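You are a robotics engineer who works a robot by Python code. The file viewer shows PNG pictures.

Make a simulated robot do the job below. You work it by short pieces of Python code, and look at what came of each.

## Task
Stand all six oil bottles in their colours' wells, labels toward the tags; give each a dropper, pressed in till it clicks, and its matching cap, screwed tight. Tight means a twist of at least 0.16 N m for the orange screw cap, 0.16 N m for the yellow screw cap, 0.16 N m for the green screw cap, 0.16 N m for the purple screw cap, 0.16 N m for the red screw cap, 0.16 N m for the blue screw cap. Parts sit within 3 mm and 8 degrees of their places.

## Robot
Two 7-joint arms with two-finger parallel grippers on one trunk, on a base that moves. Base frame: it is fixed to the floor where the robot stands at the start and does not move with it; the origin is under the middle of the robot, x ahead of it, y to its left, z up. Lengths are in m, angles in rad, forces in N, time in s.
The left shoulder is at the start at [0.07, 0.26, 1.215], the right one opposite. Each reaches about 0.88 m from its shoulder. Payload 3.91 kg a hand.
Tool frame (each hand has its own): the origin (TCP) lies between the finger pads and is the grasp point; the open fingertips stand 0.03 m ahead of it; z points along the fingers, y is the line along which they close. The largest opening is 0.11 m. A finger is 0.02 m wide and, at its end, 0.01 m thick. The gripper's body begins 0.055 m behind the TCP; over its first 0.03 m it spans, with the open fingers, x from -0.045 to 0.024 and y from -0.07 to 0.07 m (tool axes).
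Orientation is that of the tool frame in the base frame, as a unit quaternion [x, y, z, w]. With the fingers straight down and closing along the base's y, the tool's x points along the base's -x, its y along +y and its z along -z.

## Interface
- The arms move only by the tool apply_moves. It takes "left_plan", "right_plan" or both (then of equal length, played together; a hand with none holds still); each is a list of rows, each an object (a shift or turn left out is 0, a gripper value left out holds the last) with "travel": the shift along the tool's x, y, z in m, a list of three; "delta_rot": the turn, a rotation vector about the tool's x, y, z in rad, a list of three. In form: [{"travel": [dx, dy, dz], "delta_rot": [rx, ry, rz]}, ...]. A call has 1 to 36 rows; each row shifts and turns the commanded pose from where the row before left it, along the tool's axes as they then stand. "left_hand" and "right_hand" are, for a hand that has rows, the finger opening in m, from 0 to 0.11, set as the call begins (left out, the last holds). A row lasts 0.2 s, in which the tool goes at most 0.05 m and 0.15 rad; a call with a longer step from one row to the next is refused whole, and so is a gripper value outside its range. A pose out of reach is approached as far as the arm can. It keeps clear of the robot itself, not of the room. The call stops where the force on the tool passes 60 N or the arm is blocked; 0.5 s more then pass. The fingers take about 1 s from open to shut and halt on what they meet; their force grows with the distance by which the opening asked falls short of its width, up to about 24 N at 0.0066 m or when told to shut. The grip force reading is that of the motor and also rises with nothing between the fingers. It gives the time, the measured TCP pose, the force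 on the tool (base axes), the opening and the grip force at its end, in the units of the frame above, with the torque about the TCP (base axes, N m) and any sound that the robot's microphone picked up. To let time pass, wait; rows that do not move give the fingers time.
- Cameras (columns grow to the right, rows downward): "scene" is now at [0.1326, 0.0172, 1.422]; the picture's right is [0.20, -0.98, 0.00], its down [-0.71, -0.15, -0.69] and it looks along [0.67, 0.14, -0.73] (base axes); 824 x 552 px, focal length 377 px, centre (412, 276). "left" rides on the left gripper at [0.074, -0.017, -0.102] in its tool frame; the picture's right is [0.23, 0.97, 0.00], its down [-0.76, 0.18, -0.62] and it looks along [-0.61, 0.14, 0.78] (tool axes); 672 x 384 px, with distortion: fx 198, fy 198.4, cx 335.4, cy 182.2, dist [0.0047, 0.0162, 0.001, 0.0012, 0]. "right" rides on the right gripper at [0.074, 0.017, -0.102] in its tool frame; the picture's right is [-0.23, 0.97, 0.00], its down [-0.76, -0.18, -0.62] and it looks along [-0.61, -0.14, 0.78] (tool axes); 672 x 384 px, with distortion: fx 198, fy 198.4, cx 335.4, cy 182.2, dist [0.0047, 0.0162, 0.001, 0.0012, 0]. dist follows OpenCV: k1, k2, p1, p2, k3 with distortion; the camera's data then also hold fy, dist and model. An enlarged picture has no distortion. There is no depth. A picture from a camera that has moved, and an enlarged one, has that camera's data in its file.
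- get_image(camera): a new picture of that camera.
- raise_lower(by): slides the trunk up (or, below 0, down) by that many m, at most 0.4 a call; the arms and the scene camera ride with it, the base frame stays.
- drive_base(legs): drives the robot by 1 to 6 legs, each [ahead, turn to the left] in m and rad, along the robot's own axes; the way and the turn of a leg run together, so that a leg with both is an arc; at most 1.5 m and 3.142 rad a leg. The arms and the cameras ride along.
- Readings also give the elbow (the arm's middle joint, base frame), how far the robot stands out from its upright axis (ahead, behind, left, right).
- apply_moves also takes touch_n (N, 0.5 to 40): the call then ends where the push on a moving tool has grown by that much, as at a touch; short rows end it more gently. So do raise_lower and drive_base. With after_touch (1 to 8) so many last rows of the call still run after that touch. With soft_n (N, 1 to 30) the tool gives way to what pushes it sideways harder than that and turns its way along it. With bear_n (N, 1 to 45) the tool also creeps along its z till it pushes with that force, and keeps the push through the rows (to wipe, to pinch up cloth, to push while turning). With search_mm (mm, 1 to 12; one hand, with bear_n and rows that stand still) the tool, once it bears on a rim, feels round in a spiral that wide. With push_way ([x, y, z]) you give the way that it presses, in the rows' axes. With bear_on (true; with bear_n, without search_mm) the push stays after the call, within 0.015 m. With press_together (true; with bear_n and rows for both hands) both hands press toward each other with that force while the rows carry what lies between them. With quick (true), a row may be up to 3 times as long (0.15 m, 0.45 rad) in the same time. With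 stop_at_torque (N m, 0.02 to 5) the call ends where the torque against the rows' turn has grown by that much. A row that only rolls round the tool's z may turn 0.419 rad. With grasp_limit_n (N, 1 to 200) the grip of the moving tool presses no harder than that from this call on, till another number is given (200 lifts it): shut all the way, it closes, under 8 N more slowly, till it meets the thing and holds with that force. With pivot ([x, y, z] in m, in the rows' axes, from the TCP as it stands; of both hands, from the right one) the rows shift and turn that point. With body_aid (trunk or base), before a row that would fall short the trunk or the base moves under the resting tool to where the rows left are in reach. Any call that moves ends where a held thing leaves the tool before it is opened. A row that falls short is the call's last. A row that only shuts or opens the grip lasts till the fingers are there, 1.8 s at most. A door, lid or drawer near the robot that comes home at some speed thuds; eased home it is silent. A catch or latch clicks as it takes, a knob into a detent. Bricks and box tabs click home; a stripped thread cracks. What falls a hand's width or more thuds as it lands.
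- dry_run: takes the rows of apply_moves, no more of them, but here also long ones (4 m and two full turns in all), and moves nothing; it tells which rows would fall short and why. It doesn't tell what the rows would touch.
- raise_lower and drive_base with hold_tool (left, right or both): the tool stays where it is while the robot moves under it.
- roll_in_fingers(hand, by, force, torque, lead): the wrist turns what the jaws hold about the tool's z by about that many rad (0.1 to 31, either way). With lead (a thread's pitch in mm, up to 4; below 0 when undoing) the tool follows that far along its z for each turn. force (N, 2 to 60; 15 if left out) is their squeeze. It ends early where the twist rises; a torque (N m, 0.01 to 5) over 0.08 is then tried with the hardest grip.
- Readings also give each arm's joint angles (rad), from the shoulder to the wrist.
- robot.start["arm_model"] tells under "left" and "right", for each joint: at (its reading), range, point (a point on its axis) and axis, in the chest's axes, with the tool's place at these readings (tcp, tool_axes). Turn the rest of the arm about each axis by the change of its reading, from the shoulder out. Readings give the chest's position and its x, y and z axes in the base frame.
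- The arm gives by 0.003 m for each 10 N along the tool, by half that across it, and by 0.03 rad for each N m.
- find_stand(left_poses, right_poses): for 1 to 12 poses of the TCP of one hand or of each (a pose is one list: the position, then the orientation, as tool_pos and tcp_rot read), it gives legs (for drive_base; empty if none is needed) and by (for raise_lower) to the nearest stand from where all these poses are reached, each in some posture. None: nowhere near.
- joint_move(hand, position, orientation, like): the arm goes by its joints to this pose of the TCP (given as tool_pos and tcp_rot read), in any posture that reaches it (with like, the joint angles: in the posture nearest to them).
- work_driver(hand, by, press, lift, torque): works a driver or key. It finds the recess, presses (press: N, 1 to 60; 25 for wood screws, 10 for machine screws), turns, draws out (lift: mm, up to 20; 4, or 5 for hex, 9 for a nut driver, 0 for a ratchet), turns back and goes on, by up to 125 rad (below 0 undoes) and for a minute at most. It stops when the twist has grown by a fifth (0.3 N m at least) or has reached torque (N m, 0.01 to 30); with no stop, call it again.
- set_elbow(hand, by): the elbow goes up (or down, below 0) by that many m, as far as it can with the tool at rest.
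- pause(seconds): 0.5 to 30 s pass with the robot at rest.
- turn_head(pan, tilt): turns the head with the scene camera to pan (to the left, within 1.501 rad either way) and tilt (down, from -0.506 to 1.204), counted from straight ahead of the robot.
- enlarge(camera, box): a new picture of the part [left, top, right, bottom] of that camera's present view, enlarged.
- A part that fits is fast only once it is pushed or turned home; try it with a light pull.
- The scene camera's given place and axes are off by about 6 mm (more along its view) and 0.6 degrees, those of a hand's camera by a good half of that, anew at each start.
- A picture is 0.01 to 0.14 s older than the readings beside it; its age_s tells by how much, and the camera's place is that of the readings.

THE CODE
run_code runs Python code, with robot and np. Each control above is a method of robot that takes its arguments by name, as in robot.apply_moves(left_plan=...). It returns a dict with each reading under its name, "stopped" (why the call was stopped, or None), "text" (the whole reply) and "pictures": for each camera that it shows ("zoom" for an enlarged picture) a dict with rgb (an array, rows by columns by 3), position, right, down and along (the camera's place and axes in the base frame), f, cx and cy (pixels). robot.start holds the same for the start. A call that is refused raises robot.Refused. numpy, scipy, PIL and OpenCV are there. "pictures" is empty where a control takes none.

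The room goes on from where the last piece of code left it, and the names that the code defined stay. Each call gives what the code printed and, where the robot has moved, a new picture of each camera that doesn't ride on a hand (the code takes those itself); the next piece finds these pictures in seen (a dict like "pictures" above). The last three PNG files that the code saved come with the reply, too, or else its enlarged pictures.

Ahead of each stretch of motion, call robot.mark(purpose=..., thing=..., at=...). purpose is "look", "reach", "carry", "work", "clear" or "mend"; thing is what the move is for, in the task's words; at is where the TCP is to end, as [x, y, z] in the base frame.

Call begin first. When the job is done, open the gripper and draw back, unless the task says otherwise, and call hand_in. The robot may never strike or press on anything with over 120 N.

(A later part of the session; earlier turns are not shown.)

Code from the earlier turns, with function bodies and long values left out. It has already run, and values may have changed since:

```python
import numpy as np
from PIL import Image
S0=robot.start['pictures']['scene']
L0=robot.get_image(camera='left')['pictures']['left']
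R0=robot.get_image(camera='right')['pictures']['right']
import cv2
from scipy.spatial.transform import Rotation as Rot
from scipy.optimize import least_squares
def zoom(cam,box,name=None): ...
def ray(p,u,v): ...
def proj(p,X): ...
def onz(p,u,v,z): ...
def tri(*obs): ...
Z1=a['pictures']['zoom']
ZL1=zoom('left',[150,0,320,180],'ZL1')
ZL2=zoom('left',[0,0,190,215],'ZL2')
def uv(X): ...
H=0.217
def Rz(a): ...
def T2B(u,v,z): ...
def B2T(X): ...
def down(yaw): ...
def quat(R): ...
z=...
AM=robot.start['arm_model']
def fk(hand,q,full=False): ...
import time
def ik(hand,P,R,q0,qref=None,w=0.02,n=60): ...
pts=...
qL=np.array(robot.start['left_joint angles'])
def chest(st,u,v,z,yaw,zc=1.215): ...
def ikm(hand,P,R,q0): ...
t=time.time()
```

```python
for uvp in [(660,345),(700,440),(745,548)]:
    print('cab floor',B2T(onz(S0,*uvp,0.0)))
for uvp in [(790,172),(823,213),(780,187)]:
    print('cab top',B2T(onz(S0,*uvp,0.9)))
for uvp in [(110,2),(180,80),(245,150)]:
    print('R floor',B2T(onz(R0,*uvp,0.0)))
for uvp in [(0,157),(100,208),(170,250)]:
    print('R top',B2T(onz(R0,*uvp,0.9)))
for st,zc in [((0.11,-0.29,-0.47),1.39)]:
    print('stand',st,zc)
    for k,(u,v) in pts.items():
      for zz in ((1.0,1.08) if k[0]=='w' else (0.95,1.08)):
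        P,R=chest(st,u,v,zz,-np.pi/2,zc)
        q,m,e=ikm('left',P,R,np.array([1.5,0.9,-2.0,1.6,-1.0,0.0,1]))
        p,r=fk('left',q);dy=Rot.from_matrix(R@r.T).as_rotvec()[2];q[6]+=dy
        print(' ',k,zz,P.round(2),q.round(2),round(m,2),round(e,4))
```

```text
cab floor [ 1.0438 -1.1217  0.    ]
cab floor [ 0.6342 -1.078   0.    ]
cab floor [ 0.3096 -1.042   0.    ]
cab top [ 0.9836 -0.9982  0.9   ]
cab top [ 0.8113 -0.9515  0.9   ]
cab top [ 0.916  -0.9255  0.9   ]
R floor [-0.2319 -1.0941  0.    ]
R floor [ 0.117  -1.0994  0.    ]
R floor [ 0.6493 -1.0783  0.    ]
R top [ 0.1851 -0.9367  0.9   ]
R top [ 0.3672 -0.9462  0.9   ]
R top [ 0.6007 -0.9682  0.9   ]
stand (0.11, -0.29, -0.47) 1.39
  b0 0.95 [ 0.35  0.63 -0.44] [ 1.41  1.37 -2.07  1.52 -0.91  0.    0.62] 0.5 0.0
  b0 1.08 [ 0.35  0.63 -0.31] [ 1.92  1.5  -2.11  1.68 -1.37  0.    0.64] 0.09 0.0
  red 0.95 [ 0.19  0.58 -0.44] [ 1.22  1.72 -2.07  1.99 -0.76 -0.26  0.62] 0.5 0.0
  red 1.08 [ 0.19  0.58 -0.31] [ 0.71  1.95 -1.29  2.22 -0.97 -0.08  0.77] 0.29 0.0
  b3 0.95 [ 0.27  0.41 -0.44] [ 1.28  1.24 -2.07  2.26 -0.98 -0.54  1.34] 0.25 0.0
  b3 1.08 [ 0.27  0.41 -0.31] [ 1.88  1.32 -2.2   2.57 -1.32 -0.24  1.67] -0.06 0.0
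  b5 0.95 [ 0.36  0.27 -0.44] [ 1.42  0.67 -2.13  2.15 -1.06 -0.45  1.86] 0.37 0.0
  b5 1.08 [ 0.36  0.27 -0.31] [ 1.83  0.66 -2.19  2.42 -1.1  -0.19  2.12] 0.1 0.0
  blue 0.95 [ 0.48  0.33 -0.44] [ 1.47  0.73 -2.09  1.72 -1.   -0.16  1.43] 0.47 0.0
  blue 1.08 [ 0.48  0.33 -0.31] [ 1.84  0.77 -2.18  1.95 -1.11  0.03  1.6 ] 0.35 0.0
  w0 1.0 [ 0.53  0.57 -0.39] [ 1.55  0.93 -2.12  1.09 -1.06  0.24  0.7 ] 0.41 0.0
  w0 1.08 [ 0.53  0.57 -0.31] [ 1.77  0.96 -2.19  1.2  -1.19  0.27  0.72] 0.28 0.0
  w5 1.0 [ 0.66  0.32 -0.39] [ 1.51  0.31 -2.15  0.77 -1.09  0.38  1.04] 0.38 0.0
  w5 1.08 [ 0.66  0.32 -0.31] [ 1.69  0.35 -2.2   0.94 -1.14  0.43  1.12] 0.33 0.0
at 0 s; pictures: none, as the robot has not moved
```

```python
TS0=[zoom('scene',[x,y,x+137,y+92]) for x in (300,425) for y in (180,245)]
def brief(r,hand='left'):
    print('t',r.get('time'),'stop:',r.get('stopped'),'| T pos',B2T(r[hand+'_tool_pos']).round(4),'F',r[hand+'_force'],'Tq',r[hand+'_torque'],'w',r[hand+'_gripper_width'],'gf',r[hand+'_finger_force'],'q',r[hand+'_joint angles'])
robot.mark(purpose='reach',thing='oil bottles',at=[0.78,0.05,1.33])
r=robot.raise_lower(by=0.19);print(r['text'])
tgt=T2B(0.10,-0.29,0);ang=np.arctan2(tgt[1],tgt[0]);d=np.hypot(tgt[0],tgt[1])
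legs=[[0,float(ang)],[float(d),0],[0,float(H-0.47-ang)]];print(legs)
r=robot.drive_base(legs=legs);print(r['text'])
x,y,hd=r['robot x, y, heading']
c=T2B(0.71,-0.08,0.93)-np.array([x+0.1*np.cos(hd),y+0.1*np.sin(hd),1.61])
r=robot.turn_head(pan=float(np.arctan2(c[1],c[0])-hd),tilt=float(np.arctan2(-c[2],np.hypot(c[0],c[1]))));print(r['text'])
```

```text
time: 2.9
left_tool_pos: [0.5499, 0.3591, 1.3347]
left_tcp_rot: [-0.001, 1.0, 0.0, 0.0]
left_force: [-0.2, 0.3, -0.5]
left_torque: [0.02, 0.03, 0.0]
left_gripper_width: 0.1099
left_finger_force: 0.0
left_joint angles: [2.269, 0.627, -2.164, 1.529, -1.459, 0.553, 2.337]
left_elbow: [0.3273, 0.4597, 1.5969]
right_tool_pos: [0.3745, -0.0953, 1.4078]
right_tcp_rot: [0.0, 1.0, -0.001, 0.001]
right_force: [0.7, -0.5, 0.5]
right_torque: [-0.01, 0.01, 0.03]
right_gripper_width: 0.11
right_finger_force: 0.0
right_joint angles: [2.302, 0.302, -1.497, 2.063, -1.463, 0.749, -2.882]
right_elbow: [0.3465, -0.3425, 1.6518]
trunk travel left (down, up): [-0.915, 0.025]
robot x, y, heading: [-0.0019, 0.0003, -0.002]
stands out: [0.605, 0.284, 0.545, 0.404]
chest position: [0.0017, -0.0003, 1.403]
chest axes: [[1.0, 0.0, -0.0005], [0.0, 1.0, -0.0002], [0.0005, 0.0002, 1.0]]
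head pan, tilt: [0.204, 0.813]
[[0, -1.0217368592520113], [0.3067572330035594, 0], [0, 0.7687368592520113]]
time: 14.2
left_tool_pos: [0.8175, -0.2806, 1.3356]
left_tcp_rot: [0.296, 0.955, 0.002, -0.003]
left_force: [0.4, -1.5, 0.8]
left_torque: [0.06, 0.01, -0.06]
left_gripper_width: 0.1098
left_finger_force: 0.0
left_joint angles: [2.265, 0.616, -2.162, 1.522, -1.464, 0.557, 2.33]
left_elbow: [0.6921, -0.0731, 1.5985]
right_tool_pos: [0.4195, -0.5579, 1.4088]
right_tcp_rot: [0.293, 0.956, 0.0, 0.0]
right_force: [0.6, 0.9, 0.0]
right_torque: [0.0, -0.01, -0.01]
right_gripper_width: 0.11
right_finger_force: 0.0
right_joint angles: [2.302, 0.302, -1.497, 2.061, -1.464, 0.75, -2.883]
right_elbow: [0.2575, -0.7467, 1.6521]
trunk travel left (down, up): [-0.913, 0.027]
robot x, y, heading: [0.161, -0.2696, -0.593]
stands out: [0.606, 0.284, 0.541, 0.404]
chest position: [0.1643, -0.2687, 1.4023]
chest axes: [[0.8288, -0.5596, -0.0003], [0.5596, 0.8288, -0.0001], [0.0003, -0.0001, 1.0]]
head pan, tilt: [0.204, 0.813]
stops so far: 1
stopped in leg 3: the robot was blocked (the scanner: something stands in an arm's way); the commanded pose is now the measured one
time: 16.0
left_tool_pos: [0.8174, -0.2807, 1.3356]
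left_tcp_rot: [0.296, 0.955, 0.002, -0.003]
left_force: [0.4, -0.3, 0.5]
left_torque: [0.05, 0.01, -0.03]
left_gripper_width: 0.1098
left_finger_force: 0.0
left_joint angles: [2.265, 0.616, -2.162, 1.524, -1.464, 0.555, 2.332]
left_elbow: [0.6921, -0.0731, 1.5985]
right_tool_pos: [0.4195, -0.5581, 1.4088]
right_tcp_rot: [0.293, 0.956, 0.0, 0.0]
right_force: [-0.4, 0.4, -0.9]
right_torque: [-0.01, 0.02, 0.01]
right_gripper_width: 0.11
right_finger_force: 0.0
right_joint angles: [2.302, 0.302, -1.497, 2.061, -1.464, 0.75, -2.883]
right_elbow: [0.2575, -0.7467, 1.6521]
trunk travel left (down, up): [-0.913, 0.027]
robot x, y, heading: [0.161, -0.2696, -0.593]
stands out: [0.606, 0.284, 0.542, 0.404]
chest position: [0.1643, -0.2689, 1.4023]
chest axes: [[0.8287, -0.5596, -0.0003], [0.5596, 0.8287, 0.0], [0.0003, -0.0002, 1.0]]
head pan, tilt: [1.302, 0.836]
stops so far: 1
at 16 s; pictures: scene, 021_zoom.png, 022_zoom.png, 023_zoom.png
```

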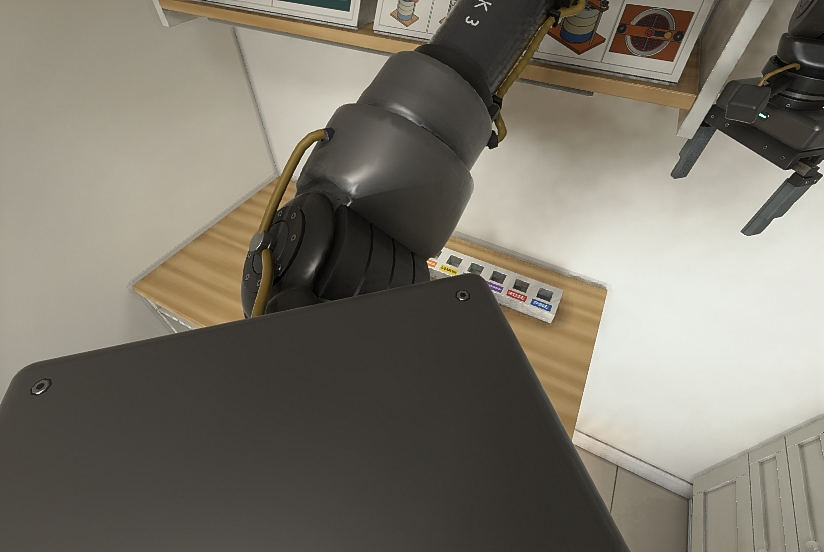

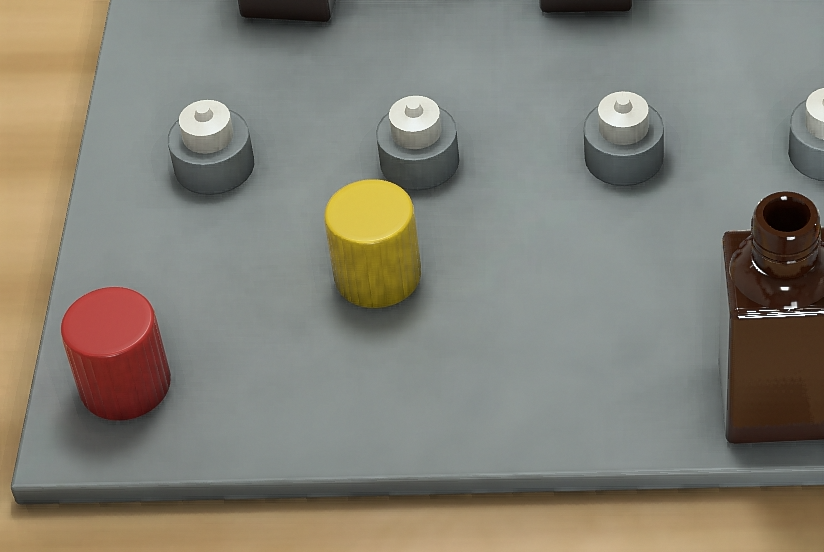

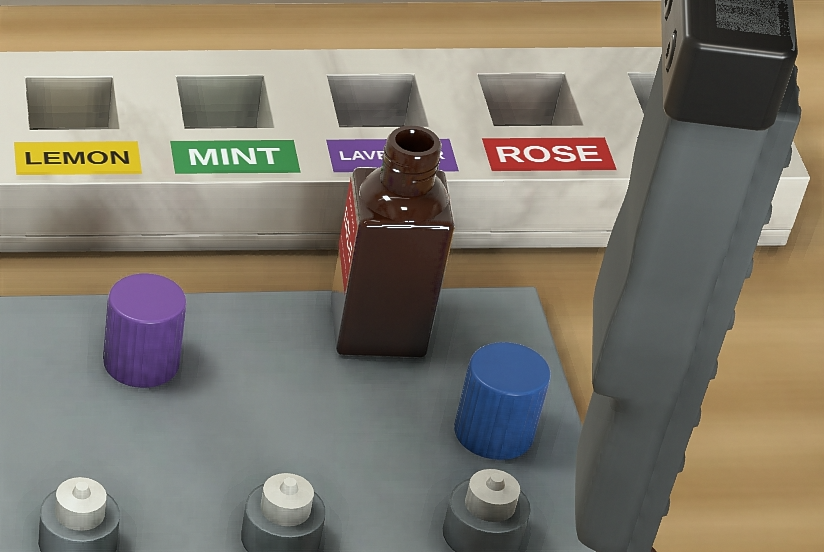

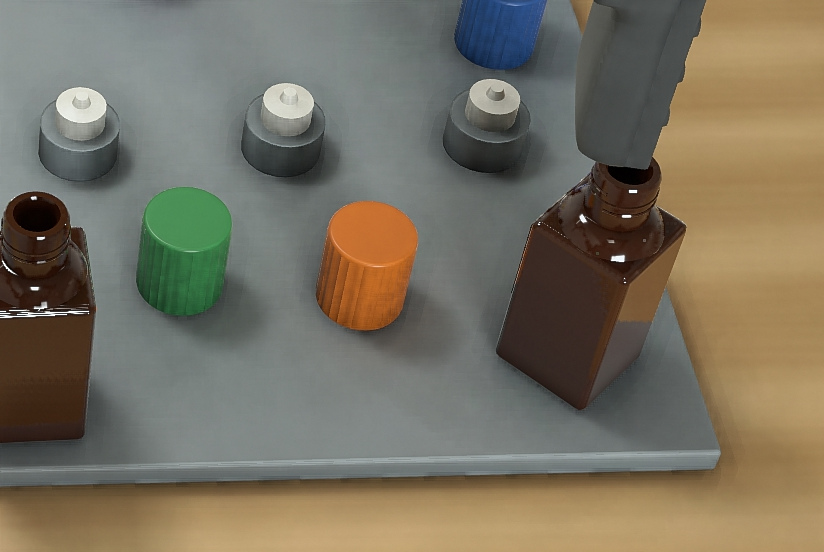

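```python
S1=seen['scene'];print({k:v for k,v in S1.items() if k!='rgb'})
print(B2T(S1['position']),B2T(r['left_tool_pos']),B2T(r['left_elbow']),B2T([0.161,-0.2696,0]))
zs=zoom('scene',[520,0,824,204],'zs')
zs2=zoom('scene',[130,0,450,214],'zs2')
L1=robot.get_image(camera='left')['pictures']['left'];R1=robot.get_image(camera='right')['pictures']['right']
Image.fromarray(np.vstack([L1['rgb'],R1['rgb']])).save('LR.png')
def onu(p,uu,vv,U):
    o,d=ray(p,uu,vv);o=B2T(o);d=B2T(d);return o+d*(U-o[0])/d[0]
for px in [(680,135),(692,139),(692,108),(700,95),(160,25),(592,95),(236,27),(607,287),(279,176)]:
    print(px,[onu(S1,*px,U).round(3) for U in (0.97,0.87,0.77)])
```

```text
{'position': array([ 0.2676, -0.2433,  1.6084]), 'right': array([ 0.65  , -0.76  , -0.0003]), 'down': array([-0.5641, -0.4822, -0.6703]), 'along': array([ 0.5092,  0.4359, -0.7421]), 'f': 377.0, 'cx': 412.0, 'cy': 276.0, 'age_s': 0.042}
[ 0.2089 -0.2952  1.6084] [ 0.7378 -0.4501  1.3356] [ 0.6601 -0.2204  1.5985] [ 0.0992 -0.2979  0.    ]
(680, 135) [array([ 0.97 , -0.412,  1.289]), array([ 0.87 , -0.397,  1.331]), array([ 0.77 , -0.382,  1.373])]
(692, 139) [array([ 0.97 , -0.432,  1.286]), array([ 0.87 , -0.414,  1.329]), array([ 0.77 , -0.396,  1.371])]
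(692, 108) [array([ 0.97 , -0.408,  1.335]), array([ 0.87 , -0.394,  1.371]), array([ 0.77 , -0.379,  1.406])]
(700, 95) [array([ 0.97 , -0.41 ,  1.355]), array([ 0.87 , -0.395,  1.389]), array([ 0.77 , -0.379,  1.422])]
(160, 25) [array([0.97 , 0.921, 1.292]), array([0.87 , 0.762, 1.334]), array([0.77 , 0.602, 1.375])]
(592, 95) [array([ 0.97 , -0.253,  1.325]), array([ 0.87 , -0.259,  1.363]), array([ 0.77 , -0.264,  1.4  ])]
(236, 27) [array([0.97 , 0.613, 1.325]), array([0.87 , 0.493, 1.362]), array([0.77 , 0.374, 1.399])]
(607, 287) [array([ 0.97 , -0.436,  0.898]), array([ 0.87 , -0.417,  0.991]), array([ 0.77 , -0.399,  1.084])]
(279, 176) [array([0.97 , 0.62 , 0.891]), array([0.87 , 0.5  , 0.985]), array([0.77, 0.38, 1.08])]
at 16 s; pictures: zs.png, zs2.png, LR.png
```

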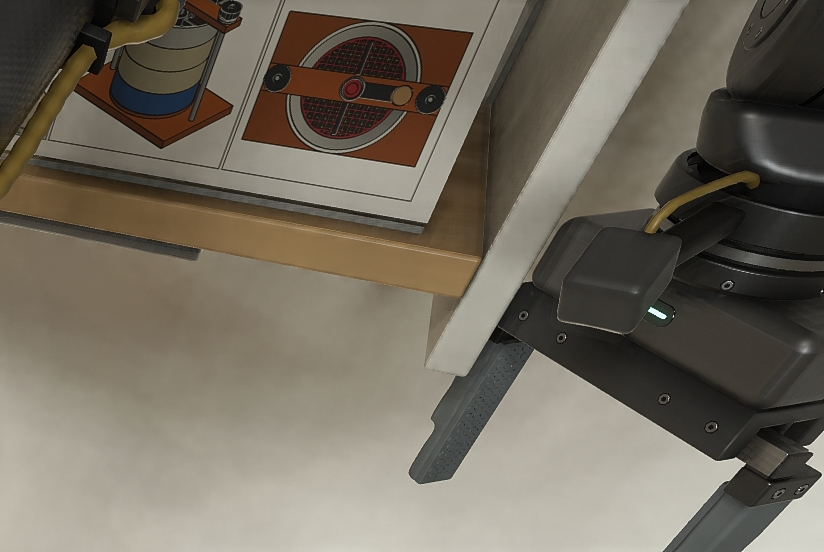

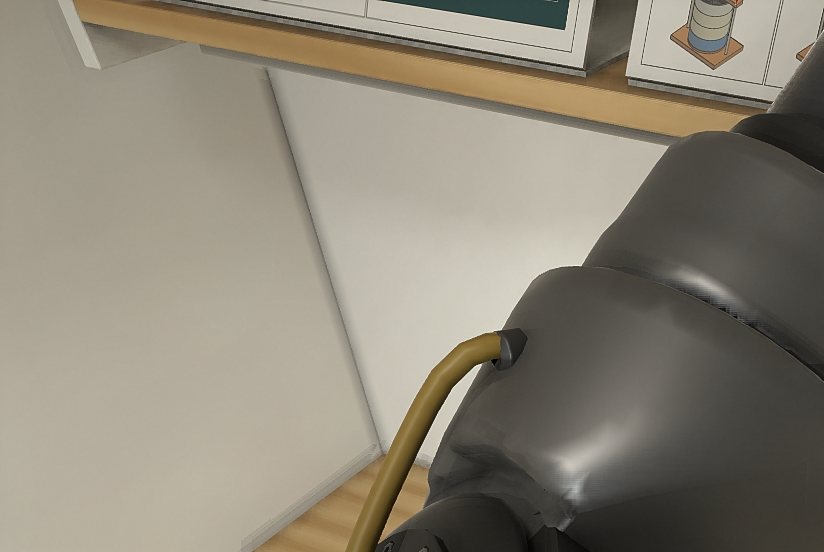

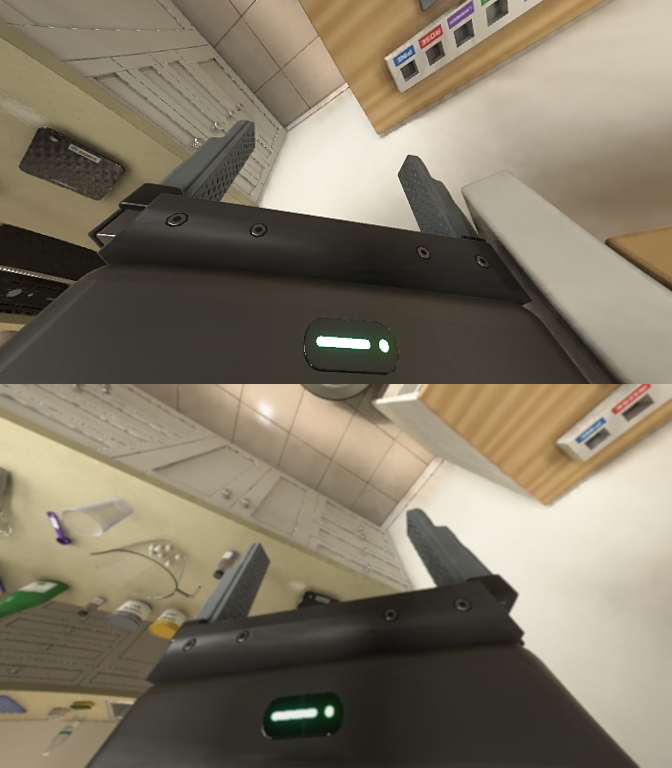

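```python
for a_,b_ in [((zs,425,366),(L1,512,171)),((zs,468,376),(L1,462,187)),((zs,461,297),(L1,607,240))]:
    X,e=tri(a_,b_);print(B2T(X),e)
def pose(r,hand='left'): return np.array(r[hand+'_tool_pos']),Rot.from_quat(r[hand+'_tcp_rot']).as_matrix()
def camR(p): return np.array([p['right'],p['down'],p['along']]).T
for rr,p,hd in [(robot.start,L0,'left'),(r,L1,'left'),(robot.start,R0,'right'),(r,R1,'right')]:
    P,R=pose(rr,hd);print(hd,R.T@(p['position']-P),Rot.from_matrix(R.T@camR(p)).as_rotvec())
g=robot.get_image(camera='left');print(g.keys());print(g['text'])
```

```text
[ 0.7523 -0.3774  1.3764] [np.float64(0.0030009973667924164), np.float64(0.0030009973667926727)]
[ 0.7474 -0.3948  1.3784] [np.float64(0.0030610057040672254), np.float64(0.003061005704067171)]
[ 0.7569 -0.376   1.4056] [np.float64(0.003051534956461695), np.float64(0.003051534956461576)]
left [ 0.0743 -0.0181 -0.1018] [-0.5652 -0.4495  1.2892]
left [ 0.0714 -0.018  -0.1009] [-0.5716 -0.4506  1.2874]
right [ 0.0724  0.0165 -0.0997] [-0.4763 -0.5999  1.7252]
right [ 0.0736  0.0162 -0.1   ] [-0.4771 -0.6022  1.7226]
dict_keys(['stopped', 'text', 'taken', 'pictures'])
taken
at 16 s; pictures: none, as the robot has not moved
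```

```python
from scipy.spatial.transform import Slerp
last=r
LOG=[]
def cur(): 
    P,R=pose(last);return P,R
def yawof(R): return float(np.arctan2(-R[1,0],-R[0,0]))
def curT():
    P,R=cur();y=yawof(R)-H
    return B2T(P),y
YAW=[curT()[1]]   # unwrapped yaw in table frame
def unwrap(y,ref): return y+2*np.pi*np.round((ref-y)/(2*np.pi))
def dense(wps,rad):
    # polyline with rounded corners, columns u v z yaw
    wps=[np.array(w,float) for w in wps];out=[wps[0]]
    for i in range(1,len(wps)-1):
        a,b,c=wps[i-1],wps[i],wps[i+1]
        la,lc=np.linalg.norm((a-b)[:3]),np.linalg.norm((c-b)[:3])
        rr=rad[i-1] if isinstance(rad,(list,tuple)) else rad
        fa=min(0.5,rr/max(la,1e-6));fc=min(0.5,rr/max(lc,1e-6))
        p0=b+(a-b)*fa;p2=b+(c-b)*fc
        out+=[out[-1]+(p0-out[-1])*s for s in np.linspace(0,1,30)[1:]]
        out+=[(1-s)**2*p0+2*s*(1-s)*b+s*s*p2 for s in np.linspace(0,1,20)[1:]]
    e=out[-1];out+=[e+(wps[-1]-e)*s for s in np.linspace(0,1,30)[1:]]
    return np.array(out)
def plan(wps,step=0.04,rstep=0.145,rad=0.03,level=True,ease=True,start=None):
    P0,R0_=cur() if start is None else start
    y0=unwrap(yawof(R0_)-H,YAW[0])
    D=dense([np.r_[B2T(P0),y0]]+[np.array(w,float) for w in wps],rad)
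    ds=np.maximum(np.linalg.norm(np.diff(D[:,:3],axis=0),axis=1)/step,np.abs(np.diff(D[:,3]))/rstep)
    s=np.r_[0,np.cumsum(ds+1e-9)];S=s[-1]
    if ease and S>2.2:
        n=int(np.ceil(S-1.6));inc=np.r_[0.5,np.ones(n),0.7,0.4]
    else: inc=np.ones(max(1,int(np.ceil(S))))
    ss=np.cumsum(inc)/inc.sum()*S
    Q=np.array([np.interp(ss,s,D[:,k]) for k in range(4)]).T
    tilt=Rot.from_matrix(R0_@down(y0+H).T).as_rotvec()
    rows=[];P,R=P0,R0_
    for i,q in enumerate(Q):
        Pn=T2B(*q[:3]);f=(1-(i+1)/len(Q)) if level else 1
        Rn=Rot.from_rotvec(tilt*f).as_matrix()@down(q[3]+H)
        rows.append({'travel':(R.T@(Pn-P)).tolist(),'delta_rot':Rot.from_matrix(R.T@Rn).as_rotvec().tolist()});P,R=Pn,Rn
    return rows,Q
def armpts(r,hand='left'):
    P,R,pp,ax=fk(hand,r[hand+'_joint angles'],True)
    C=np.array(r['chest axes']).T;c=np.array(r['chest position'])
    return np.array([B2T(C@p+c) for p in list(pp)+[P]])
def shelfclear(r):
    A=armpts(r);m=9
    for i in range(2,7):
        for s in np.linspace(0,1,12):
            p=A[i]+(A[i+1]-A[i])*s
            m=min(m,np.linalg.norm([max(0.75-p[0],0),max(1.39-p[2],0),max(-0.40-p[1],0)]))
    return m
def after(r,quiet=False):
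    global last
    last=r;LOG.append({k:v for k,v in r.items() if k not in('pictures',)})
    P,R=cur();YAW[0]=unwrap(yawof(R)-H,YAW[0])
    if not quiet:
        zt=B2T(R[:,2])
        print('t',r['time'],'| T',B2T(P).round(4),'yaw',round(YAW[0],3),'tilt',zt[:2].round(3),'F',B2T(r['left_force']).round(1),'Tq',r['left_torque'],'w',r['left_gripper_width'],'gf',r['left_finger_force'])
        print('   q',r['left_joint angles'],'elbow',B2T(r['left_elbow']).round(2),'shelf',round(shelfclear(r),3),'chest z',r['chest position'][2])
        known=('time','left_','right_','trunk','robot x','stands out','chest','head pan','stops so far')
        for l in r['text'].split('\n'):
            if not l.startswith(known): print('   >>',l)
    return r
def go(wps,hand=None,check=True,extra=(),pk={},**kw):
    rows,Q=plan(wps,**pk);rows=rows+list(extra)
    assert len(rows)<=36,len(rows)
    if check:
        d=robot.dry_run(left_plan=rows)
        if 'short' in d['text'] and 'no row' not in d['text'].lower() and 'none' not in d['text'].lower():
            print(d['text']);raise RuntimeError('dry run')
    if hand is not None: kw['left_hand']=hand
    r=robot.apply_moves(left_plan=rows,**kw)
    if not r['stopped']: YAW[0]=wps[-1][3]
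    return after(r)
def mark(p,t,X): robot.mark(purpose=p,thing=t,at=[float(v) for v in T2B(*X[:3])])
y=YAW[0]
wps=[(0.64,-0.45,1.31,y),(0.65,-0.285,1.14,y-0.15)]
rows,Q=plan(wps);print(len(rows));print(Q)
d=robot.dry_run(left_plan=rows);print(d)
```

```text
10
[[ 0.7193 -0.4501  1.3308 -0.8181]
 [ 0.6823 -0.45    1.3211 -0.8181]
 [ 0.6481 -0.4451  1.307  -0.8225]
 [ 0.6418 -0.4206  1.2797 -0.8448]
 [ 0.6434 -0.394   1.2523 -0.869 ]
 [ 0.645  -0.3674  1.2249 -0.8932]
 [ 0.6466 -0.3409  1.1975 -0.9173]
 [ 0.6482 -0.3143  1.1701 -0.9415]
 [ 0.6494 -0.2956  1.151  -0.9584]
 [ 0.65   -0.285   1.14   -0.9681]]
{'stopped': None, 'text': 'every row is in reach', 'every row is in reach': '', 'pictures': {}}
at 16 s; pictures: scene
```

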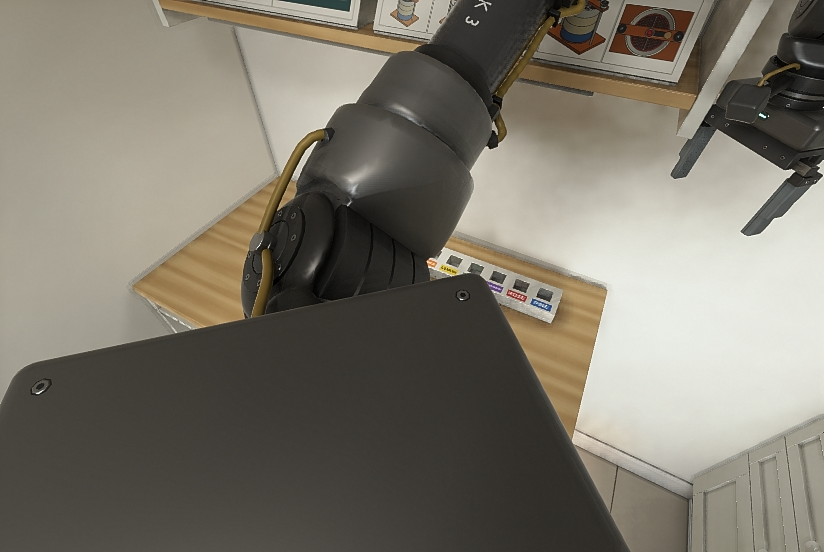

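```python
def go(wps,hand=None,check=True,extra=(),pk={},**kw):
    rows,Q=plan(wps,**pk);rows=rows+list(extra)
    assert len(rows)<=36,len(rows)
    if check:
        d=robot.dry_run(left_plan=rows)
        if 'every row is in reach' not in d['text']:
            print(d['text']);raise RuntimeError('dry run')
    if hand is not None: kw['left_hand']=hand
    r=robot.apply_moves(left_plan=rows,**kw)
    if not r['stopped']: YAW[0]=wps[-1][3]
    return after(r)
mark('mend','left hand, away from the wall shelf',wps[-1])
r=go(wps)
print(armpts(r).round(3));print(r['pictures'].keys())
```

```text
t 18.3 | T [ 0.653  -0.2848  1.1383] yaw -0.962 tilt [ 0.001 -0.003] F [-0.3 -0.1  0. ] Tq [0.02, 0.02, 0.0] w 0.1099 gf 0.2
   q [2.101, 1.117, -2.293, 2.299, -1.243, 0.012, 2.52] elbow [ 0.7  -0.07  1.48] shelf 0.054 chest z 1.4033
   >> left joints allow a turn about the tool's z of: [5.411, -0.349]
[[ 0.286 -0.219  1.403]
 [ 0.338 -0.169  1.403]
 [ 0.442 -0.13   1.428]
 [ 0.696 -0.066  1.48 ]
 [ 0.652 -0.284  1.407]
 [ 0.653 -0.284  1.329]
 [ 0.653 -0.285  1.274]
 [ 0.653 -0.285  1.139]]
dict_keys([])
at 18 s; pictures: scene
```

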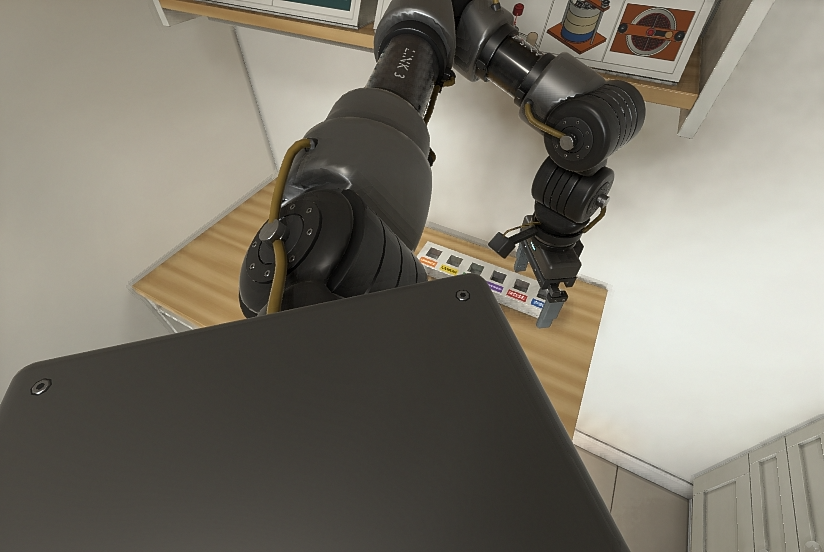

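```python
L2=robot.get_image(camera='left')['pictures']['left'];r2=last
mark('reach','oil bottles',(0.62,-0.10,1.14))
r=after(robot.drive_base(legs=[[0,0.37]]))
print(r['robot x, y, heading'])
r=after(robot.turn_head(pan=0.55,tilt=0.95))
L3=robot.get_image(camera='left')['pictures']['left'];r3=last
Image.fromarray(L3['rgb']).resize((1344,768),Image.LANCZOS).save('L.png')
```

```text
t 20.4 | T [ 0.6101 -0.0837  1.1397] yaw -0.589 tilt [ 0.001 -0.003] F [0.7 0.7 0. ] Tq [-0.04, 0.0, -0.01] w 0.1099 gf 0.1
   q [2.101, 1.117, -2.292, 2.3, -1.246, 0.012, 2.522] elbow [0.57 0.14 1.48] shelf 0.141 chest z 1.4023
[0.1635, -0.2659, -0.221]
t 21.9 | T [ 0.6106 -0.0837  1.1391] yaw -0.589 tilt [ 0.002 -0.001] F [ 0.1  0.4 -0.5] Tq [0.0, 0.0, 0.02] w 0.1099 gf 0.2
   q [2.101, 1.117, -2.292, 2.3, -1.246, 0.012, 2.522] elbow [0.57 0.14 1.48] shelf 0.142 chest z 1.4025
at 22 s; pictures: scene, L.png
```

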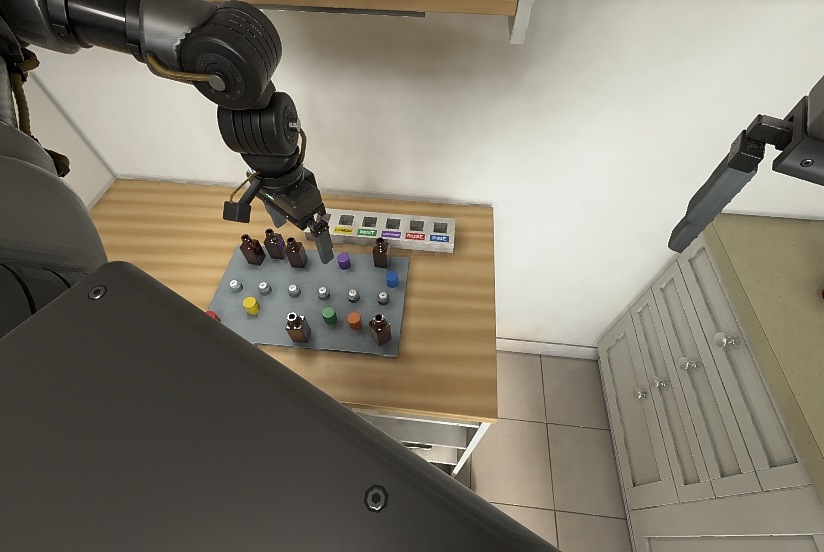

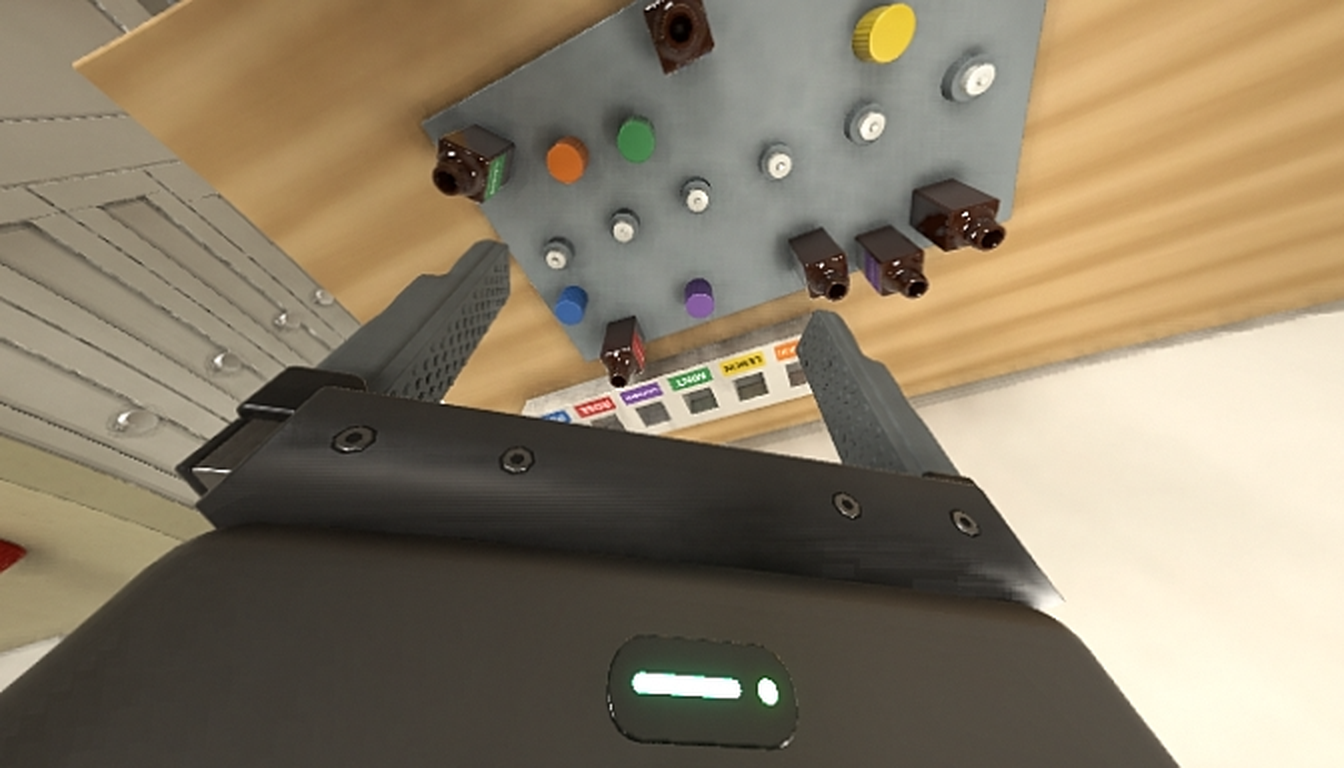

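```python
import os,glob
def snap(cam,k=4,box=None):
    Wd,Ht,f0,cx0,cy0=(824,552,377.,412.,276.) if cam=='scene' else (672,384,198.,335.4,182.2)
    if box is None: box=[190,190,470,370] if cam=='scene' else [150,0,560,240]
    tw,th=Wd/k,Ht/k
    f=f0*k;cx=(cx0-box[0])*k;cy=(cy0-box[1])*k
    w,hh=int((box[2]-box[0])*k),int((box[3]-box[1])*k)
    img=np.zeros((hh,w,3),np.uint8);best=np.full((hh,w),-1.0,np.float32)
    nx=int(np.ceil((box[2]-box[0]-6)/(tw-8)));ny=int(np.ceil((box[3]-box[1]-6)/(th-8)))
    wt=np.minimum.outer(np.minimum(np.arange(Ht),np.arange(Ht)[::-1]),np.minimum(np.arange(Wd),np.arange(Wd)[::-1])).astype(np.float32)
    xs=np.linspace(box[0],box[2]-tw,nx) if nx>1 else [(box[0]+box[2]-tw)/2]
    ys=np.linspace(box[1],box[3]-th,ny) if ny>1 else [(box[1]+box[3]-th)/2]
    for x in xs:
        for y in ys:
            x_=float(np.clip(x,0,Wd-tw));y_=float(np.clip(y,0,Ht-th))
            p=robot.enlarge(camera=cam,box=[int(round(x_)),int(round(y_)),int(round(x_+tw)),int(round(y_+th))])['pictures']['zoom']
            s=f/p['f'];M=np.array([[s,0,cx-s*p['cx']],[0,s,cy-s*p['cy']]])
            t=cv2.warpAffine(p['rgb'],M,(w,hh),flags=cv2.INTER_CUBIC);m=cv2.warpAffine(wt,M,(w,hh),borderValue=-1)
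            sel=m>best;img[sel]=t[sel];best[sel]=m[sel]
    return dict(rgb=img,position=np.array(p['position']),right=np.array(p['right']),down=np.array(p['down']),along=np.array(p['along']),f=f,cx=cx,cy=cy,cam=cam,read=dict(LOG[-1]))
def show(p,name,maxw=1600):
    im=Image.fromarray(p['rgb'] if isinstance(p,dict) else p)
    if im.width>maxw: im=im.resize((maxw,int(im.height*maxw/im.width)),Image.LANCZOS)
    im.save(name+'.png')
t=time.time()
V={}
V['L3']=snap('left',4,[180,0,530,230]);V['S3']=snap('scene',6,[195,205,465,365])
print(time.time()-t)
show(V['L3'],'a');show(V['S3'],'b',1620)
```

```text
18.20412588119507
at 22 s; pictures: a.png, b.png
```

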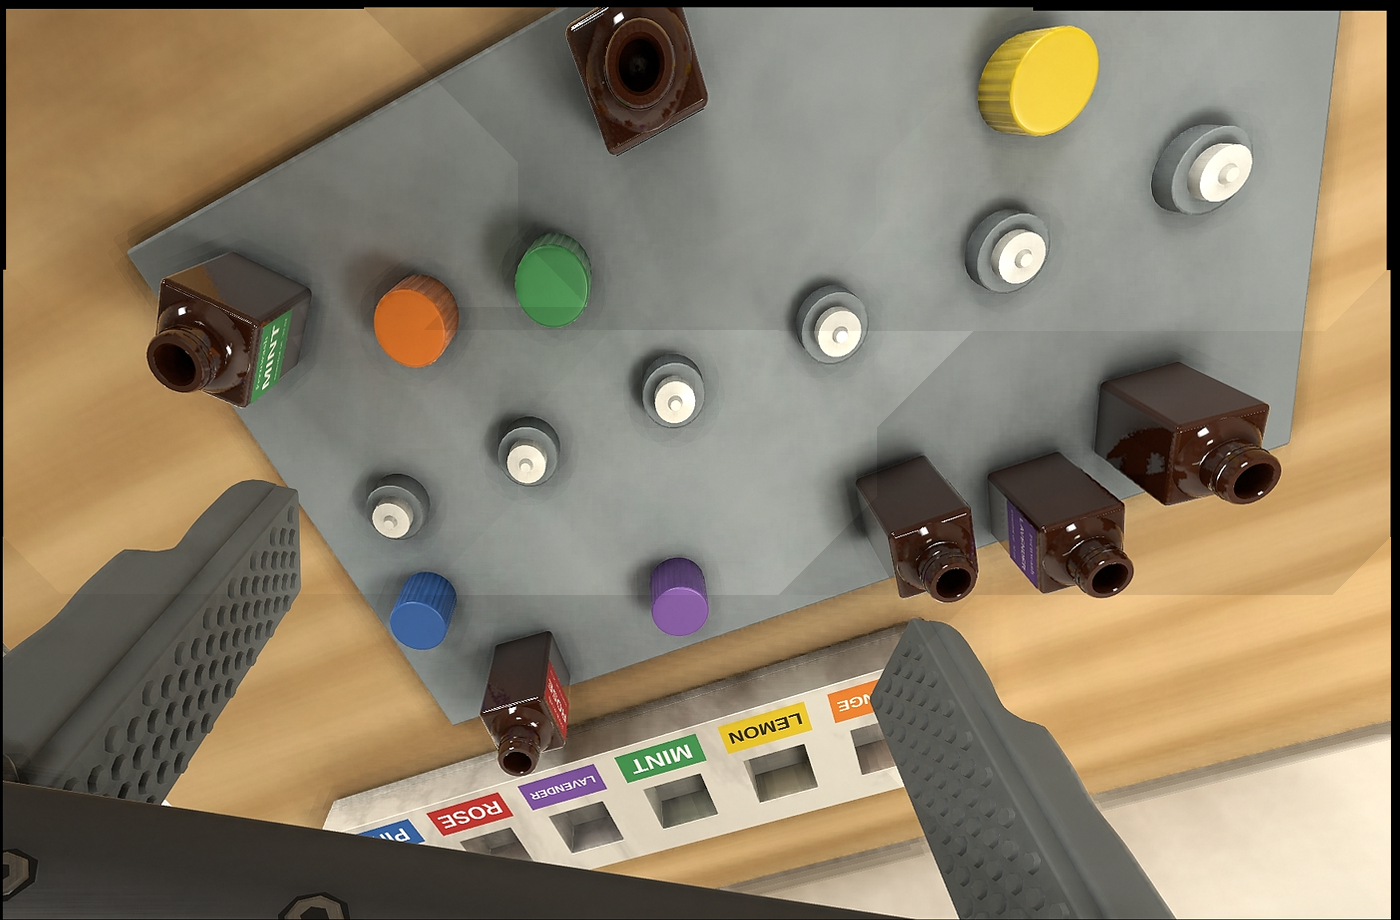

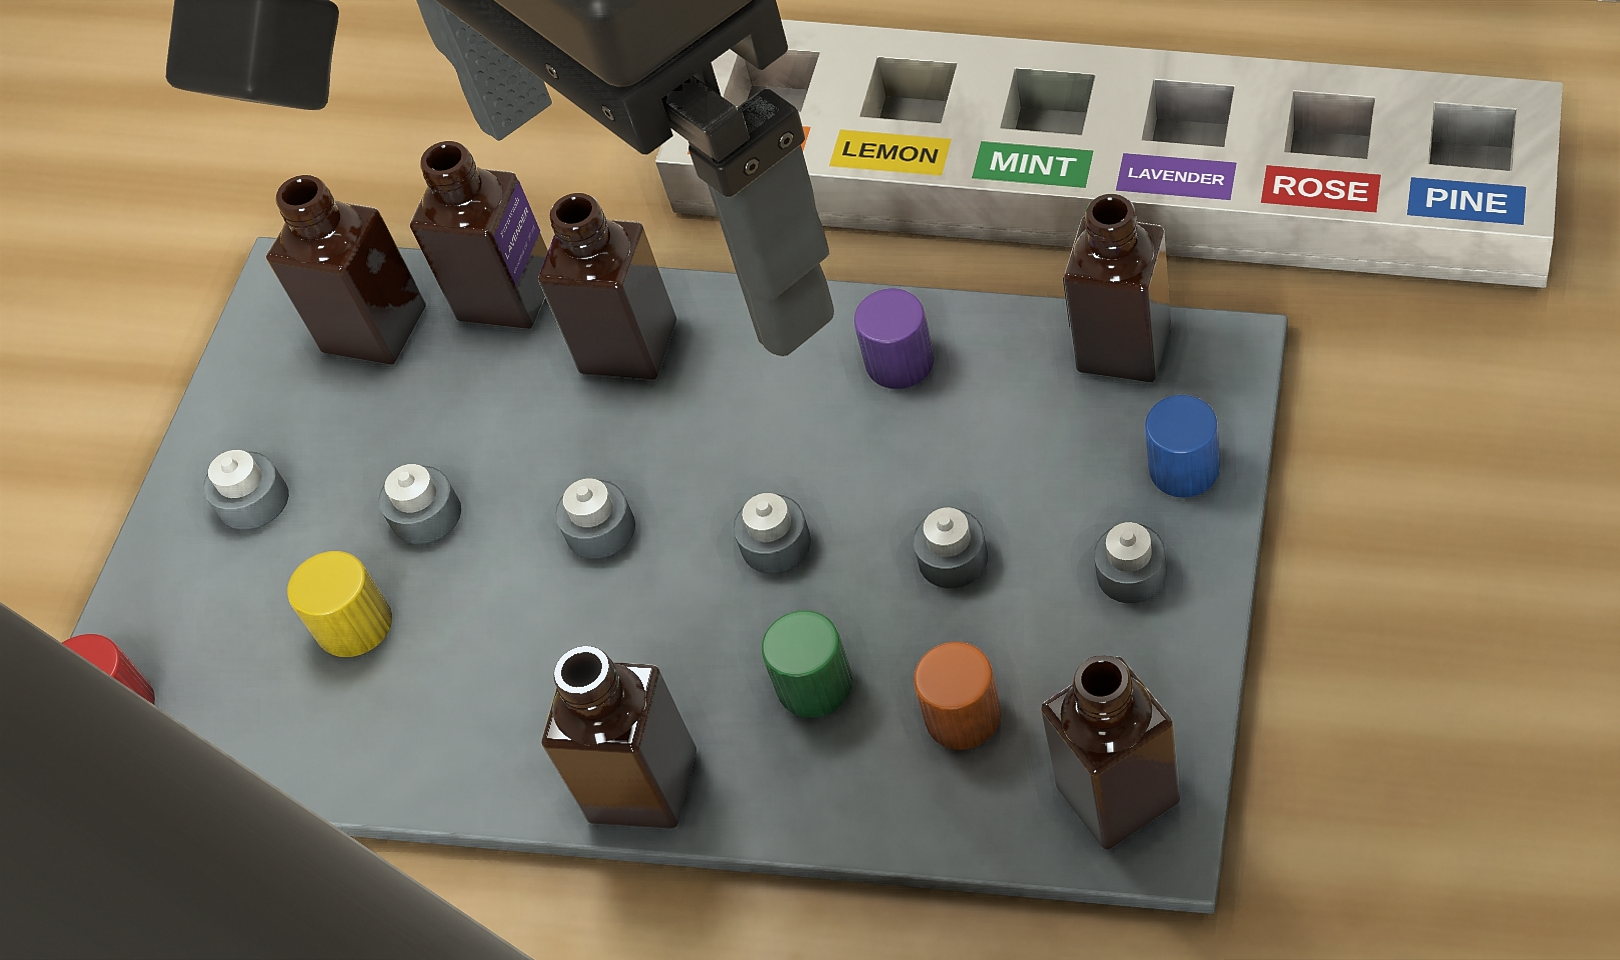

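```python
from scipy.ndimage import map_coordinates,gaussian_filter
from scipy.optimize import minimize
RH=Rz(H)
def projT(p,X): return proj(p,np.atleast_2d(X)@RH.T)
def onzT(p,u,v,z): return B2T(onz(p,u,v,z))
def ortho(p,c,half,res):
    n=int(round(2*half/res))+1;g=(np.arange(n)-(n-1)/2)*res
    U,Vv=np.meshgrid(c[0]-g,c[1]-g,indexing='ij')   # up=+u, left=+v
    px=projT(p,np.c_[U.ravel(),Vv.ravel(),np.full(U.size,c[2])]).astype(np.float32)
    return cv2.remap(p['rgb'],px[:,0].reshape(n,n),px[:,1].reshape(n,n),cv2.INTER_CUBIC)
def fitcircle(p,c,r0,srch=0.002,dr=0.12,res=0.0001,sig=None,arc=None):
    half=r0*1.25+srch+0.002;im=ortho(p,c,half,res);n=im.shape[0];m=(n-1)/2
    dist=np.linalg.norm(T2B(*c)-p['position']);sig=sig or max(1.0,0.8*dist/p['f']/res)
    f=im.astype(np.float32);f=np.sqrt(f+8)
    gx=np.stack([gaussian_filter(f[...,k],sig,order=(0,1)) for k in range(3)],-1);gy=np.stack([gaussian_filter(f[...,k],sig,order=(1,0)) for k in range(3)],-1)
    th=np.linspace(0,2*np.pi,72,endpoint=False) if arc is None else np.linspace(arc[0],arc[1],60);co,si=np.cos(th),np.sin(th)
    def score(x,y,r):
        X=(np.asarray(x)[...,None]+np.asarray(r)[...,None]*co).astype(np.float32).reshape(-1,len(th));Y=(np.asarray(y)[...,None]+np.asarray(r)[...,None]*si).astype(np.float32).reshape(-1,len(th))
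        a=cv2.remap(gx,X,Y,cv2.INTER_LINEAR);b=cv2.remap(gy,X,Y,cv2.INTER_LINEAR)
        g=np.linalg.norm(a*co[:,None]+b*si[:,None],axis=-1)
        return np.sqrt(g).mean(-1)
    s=srch/res;R=r0/res
    gxs=np.linspace(-s,s,31);rs=np.linspace(R*(1-dr),R*(1+dr),15 if dr>0 else 1)
    A,B,C=np.meshgrid(m+gxs,m+gxs,rs);sc=score(A.ravel(),B.ravel(),C.ravel());i=sc.argmax();x0=np.array([A.ravel()[i],B.ravel()[i],C.ravel()[i]])
    st=np.array([s/15,s/15,R*dr/7])
    for it in range(4):
        o=np.linspace(-1,1,7);A,B,C=np.meshgrid(x0[0]+o*st[0],x0[1]+o*st[1],x0[2]+o*st[2]);sc=score(A.ravel(),B.ravel(),C.ravel());i=sc.argmax();x0=np.array([A.ravel()[i],B.ravel()[i],C.ravel()[i]]);st=st/2.5
    X=np.array([c[0]-(x0[1]-m)*res,c[1]-(x0[0]-m)*res,c[2]])
    vis=im.copy()
    for t_ in th[::3]: cv2.circle(vis,(int(round(x0[0]+x0[2]*np.cos(t_))),int(round(x0[1]+x0[2]*np.sin(t_)))),1,(0,255,255),-1)
    return X,x0[2]*res,vis
def sheet(ims,name,cols=8,size=190,labels=None):
    rows=int(np.ceil(len(ims)/cols));S=np.zeros((rows*size,cols*size,3),np.uint8)
    for i,im in enumerate(ims):
        t=cv2.resize(im,(size,size),interpolation=cv2.INTER_AREA if im.shape[0]>size else cv2.INTER_CUBIC)
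        if labels: cv2.putText(t,labels[i],(2,12),cv2.FONT_HERSHEY_SIMPLEX,0.45,(255,0,255),1)
        S[i//cols*size:(i//cols+1)*size,i%cols*size:(i%cols+1)*size]=t
    Image.fromarray(S).save(name+'.png')
V['Z1']=dict(Z1,cam='scene');V['ZL1']=dict(ZL1,cam='left');V['ZL2']=dict(ZL2,cam='left')
G={'L3':dict(d0=(1224,173),d1=(1021,257),d2=(838,333),d3=(675,402),d4=(526,463),d5=(391,518),yellow=(1053,80),green=(552,286),orange=(413,328),purple=(680,608),blue=(419,623),b0=(1252,480),b1=(1108,578),b2=(953,583),b3=(640,64),b4=(517,761),b5=(174,364)),
'S3':dict(d0=(231,469),d1=(407,483),d2=(585,497),d3=(765,511),d4=(945,526),d5=(1128,541),yellow=(327,582),green=(801,643),orange=(954,675),purple=(890,316),blue=(1182,423),b0=(301,193),b1=(445,159),b2=(574,211),b3=(581,669),b4=(1109,212),b5=(1102,679)),
'Z1':dict(red=(83,405),yellow=(211,351),green=(488,355),orange=(579,362),purple=(468,202),blue=(645,237),d0=(129,304),d1=(232,302),d2=(335,300),d3=(436,298),d4=(538,296),d5=(640,294),b0=(158,150),b1=(231,129),b2=(313,146),b3=(414,352),b4=(600,124)),
'ZL1':dict(red=(396,55),yellow=(303,133),green=(42,123),purple=(167,313),d0=(406,206),d1=(319,208),d2=(230,209),d3=(142,210),d4=(56,211),b0=(385,345))}
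def kind(k): return 'd' if k[0]=='d' else 'b' if k[0]=='b' and k[1].isdigit() else 'c'
ZK=dict(d=0.921,b=0.982,c=0.927);RK=dict(d=0.0075,b=0.0085,c=0.012)
OBS={};RAD={}
for vn,g in G.items():
    ims=[];lb=[];OBS[vn]={};RAD[vn]={}
    for k,px in g.items():
        c=onzT(V[vn],*px,ZK[kind(k)])
        X,rr,vis=fitcircle(V[vn],c,RK[kind(k)],srch=0.0012,dr=0.15)
        OBS[vn][k]=projT(V[vn],X)[0];RAD[vn][k]=rr;ims.append(vis);lb.append('%s %.2f'%(k,rr*1000))
    G[vn]=(g,ims,lb)
sheet(G['L3'][1]+G['S3'][1],'a',9,175,G['L3'][2]+G['S3'][2]);sheet(G['Z1'][1]+G['ZL1'][1],'b',9,175,G['Z1'][2]+G['ZL1'][2])
```

```text
at 22 s; pictures: a.png, b.png
```

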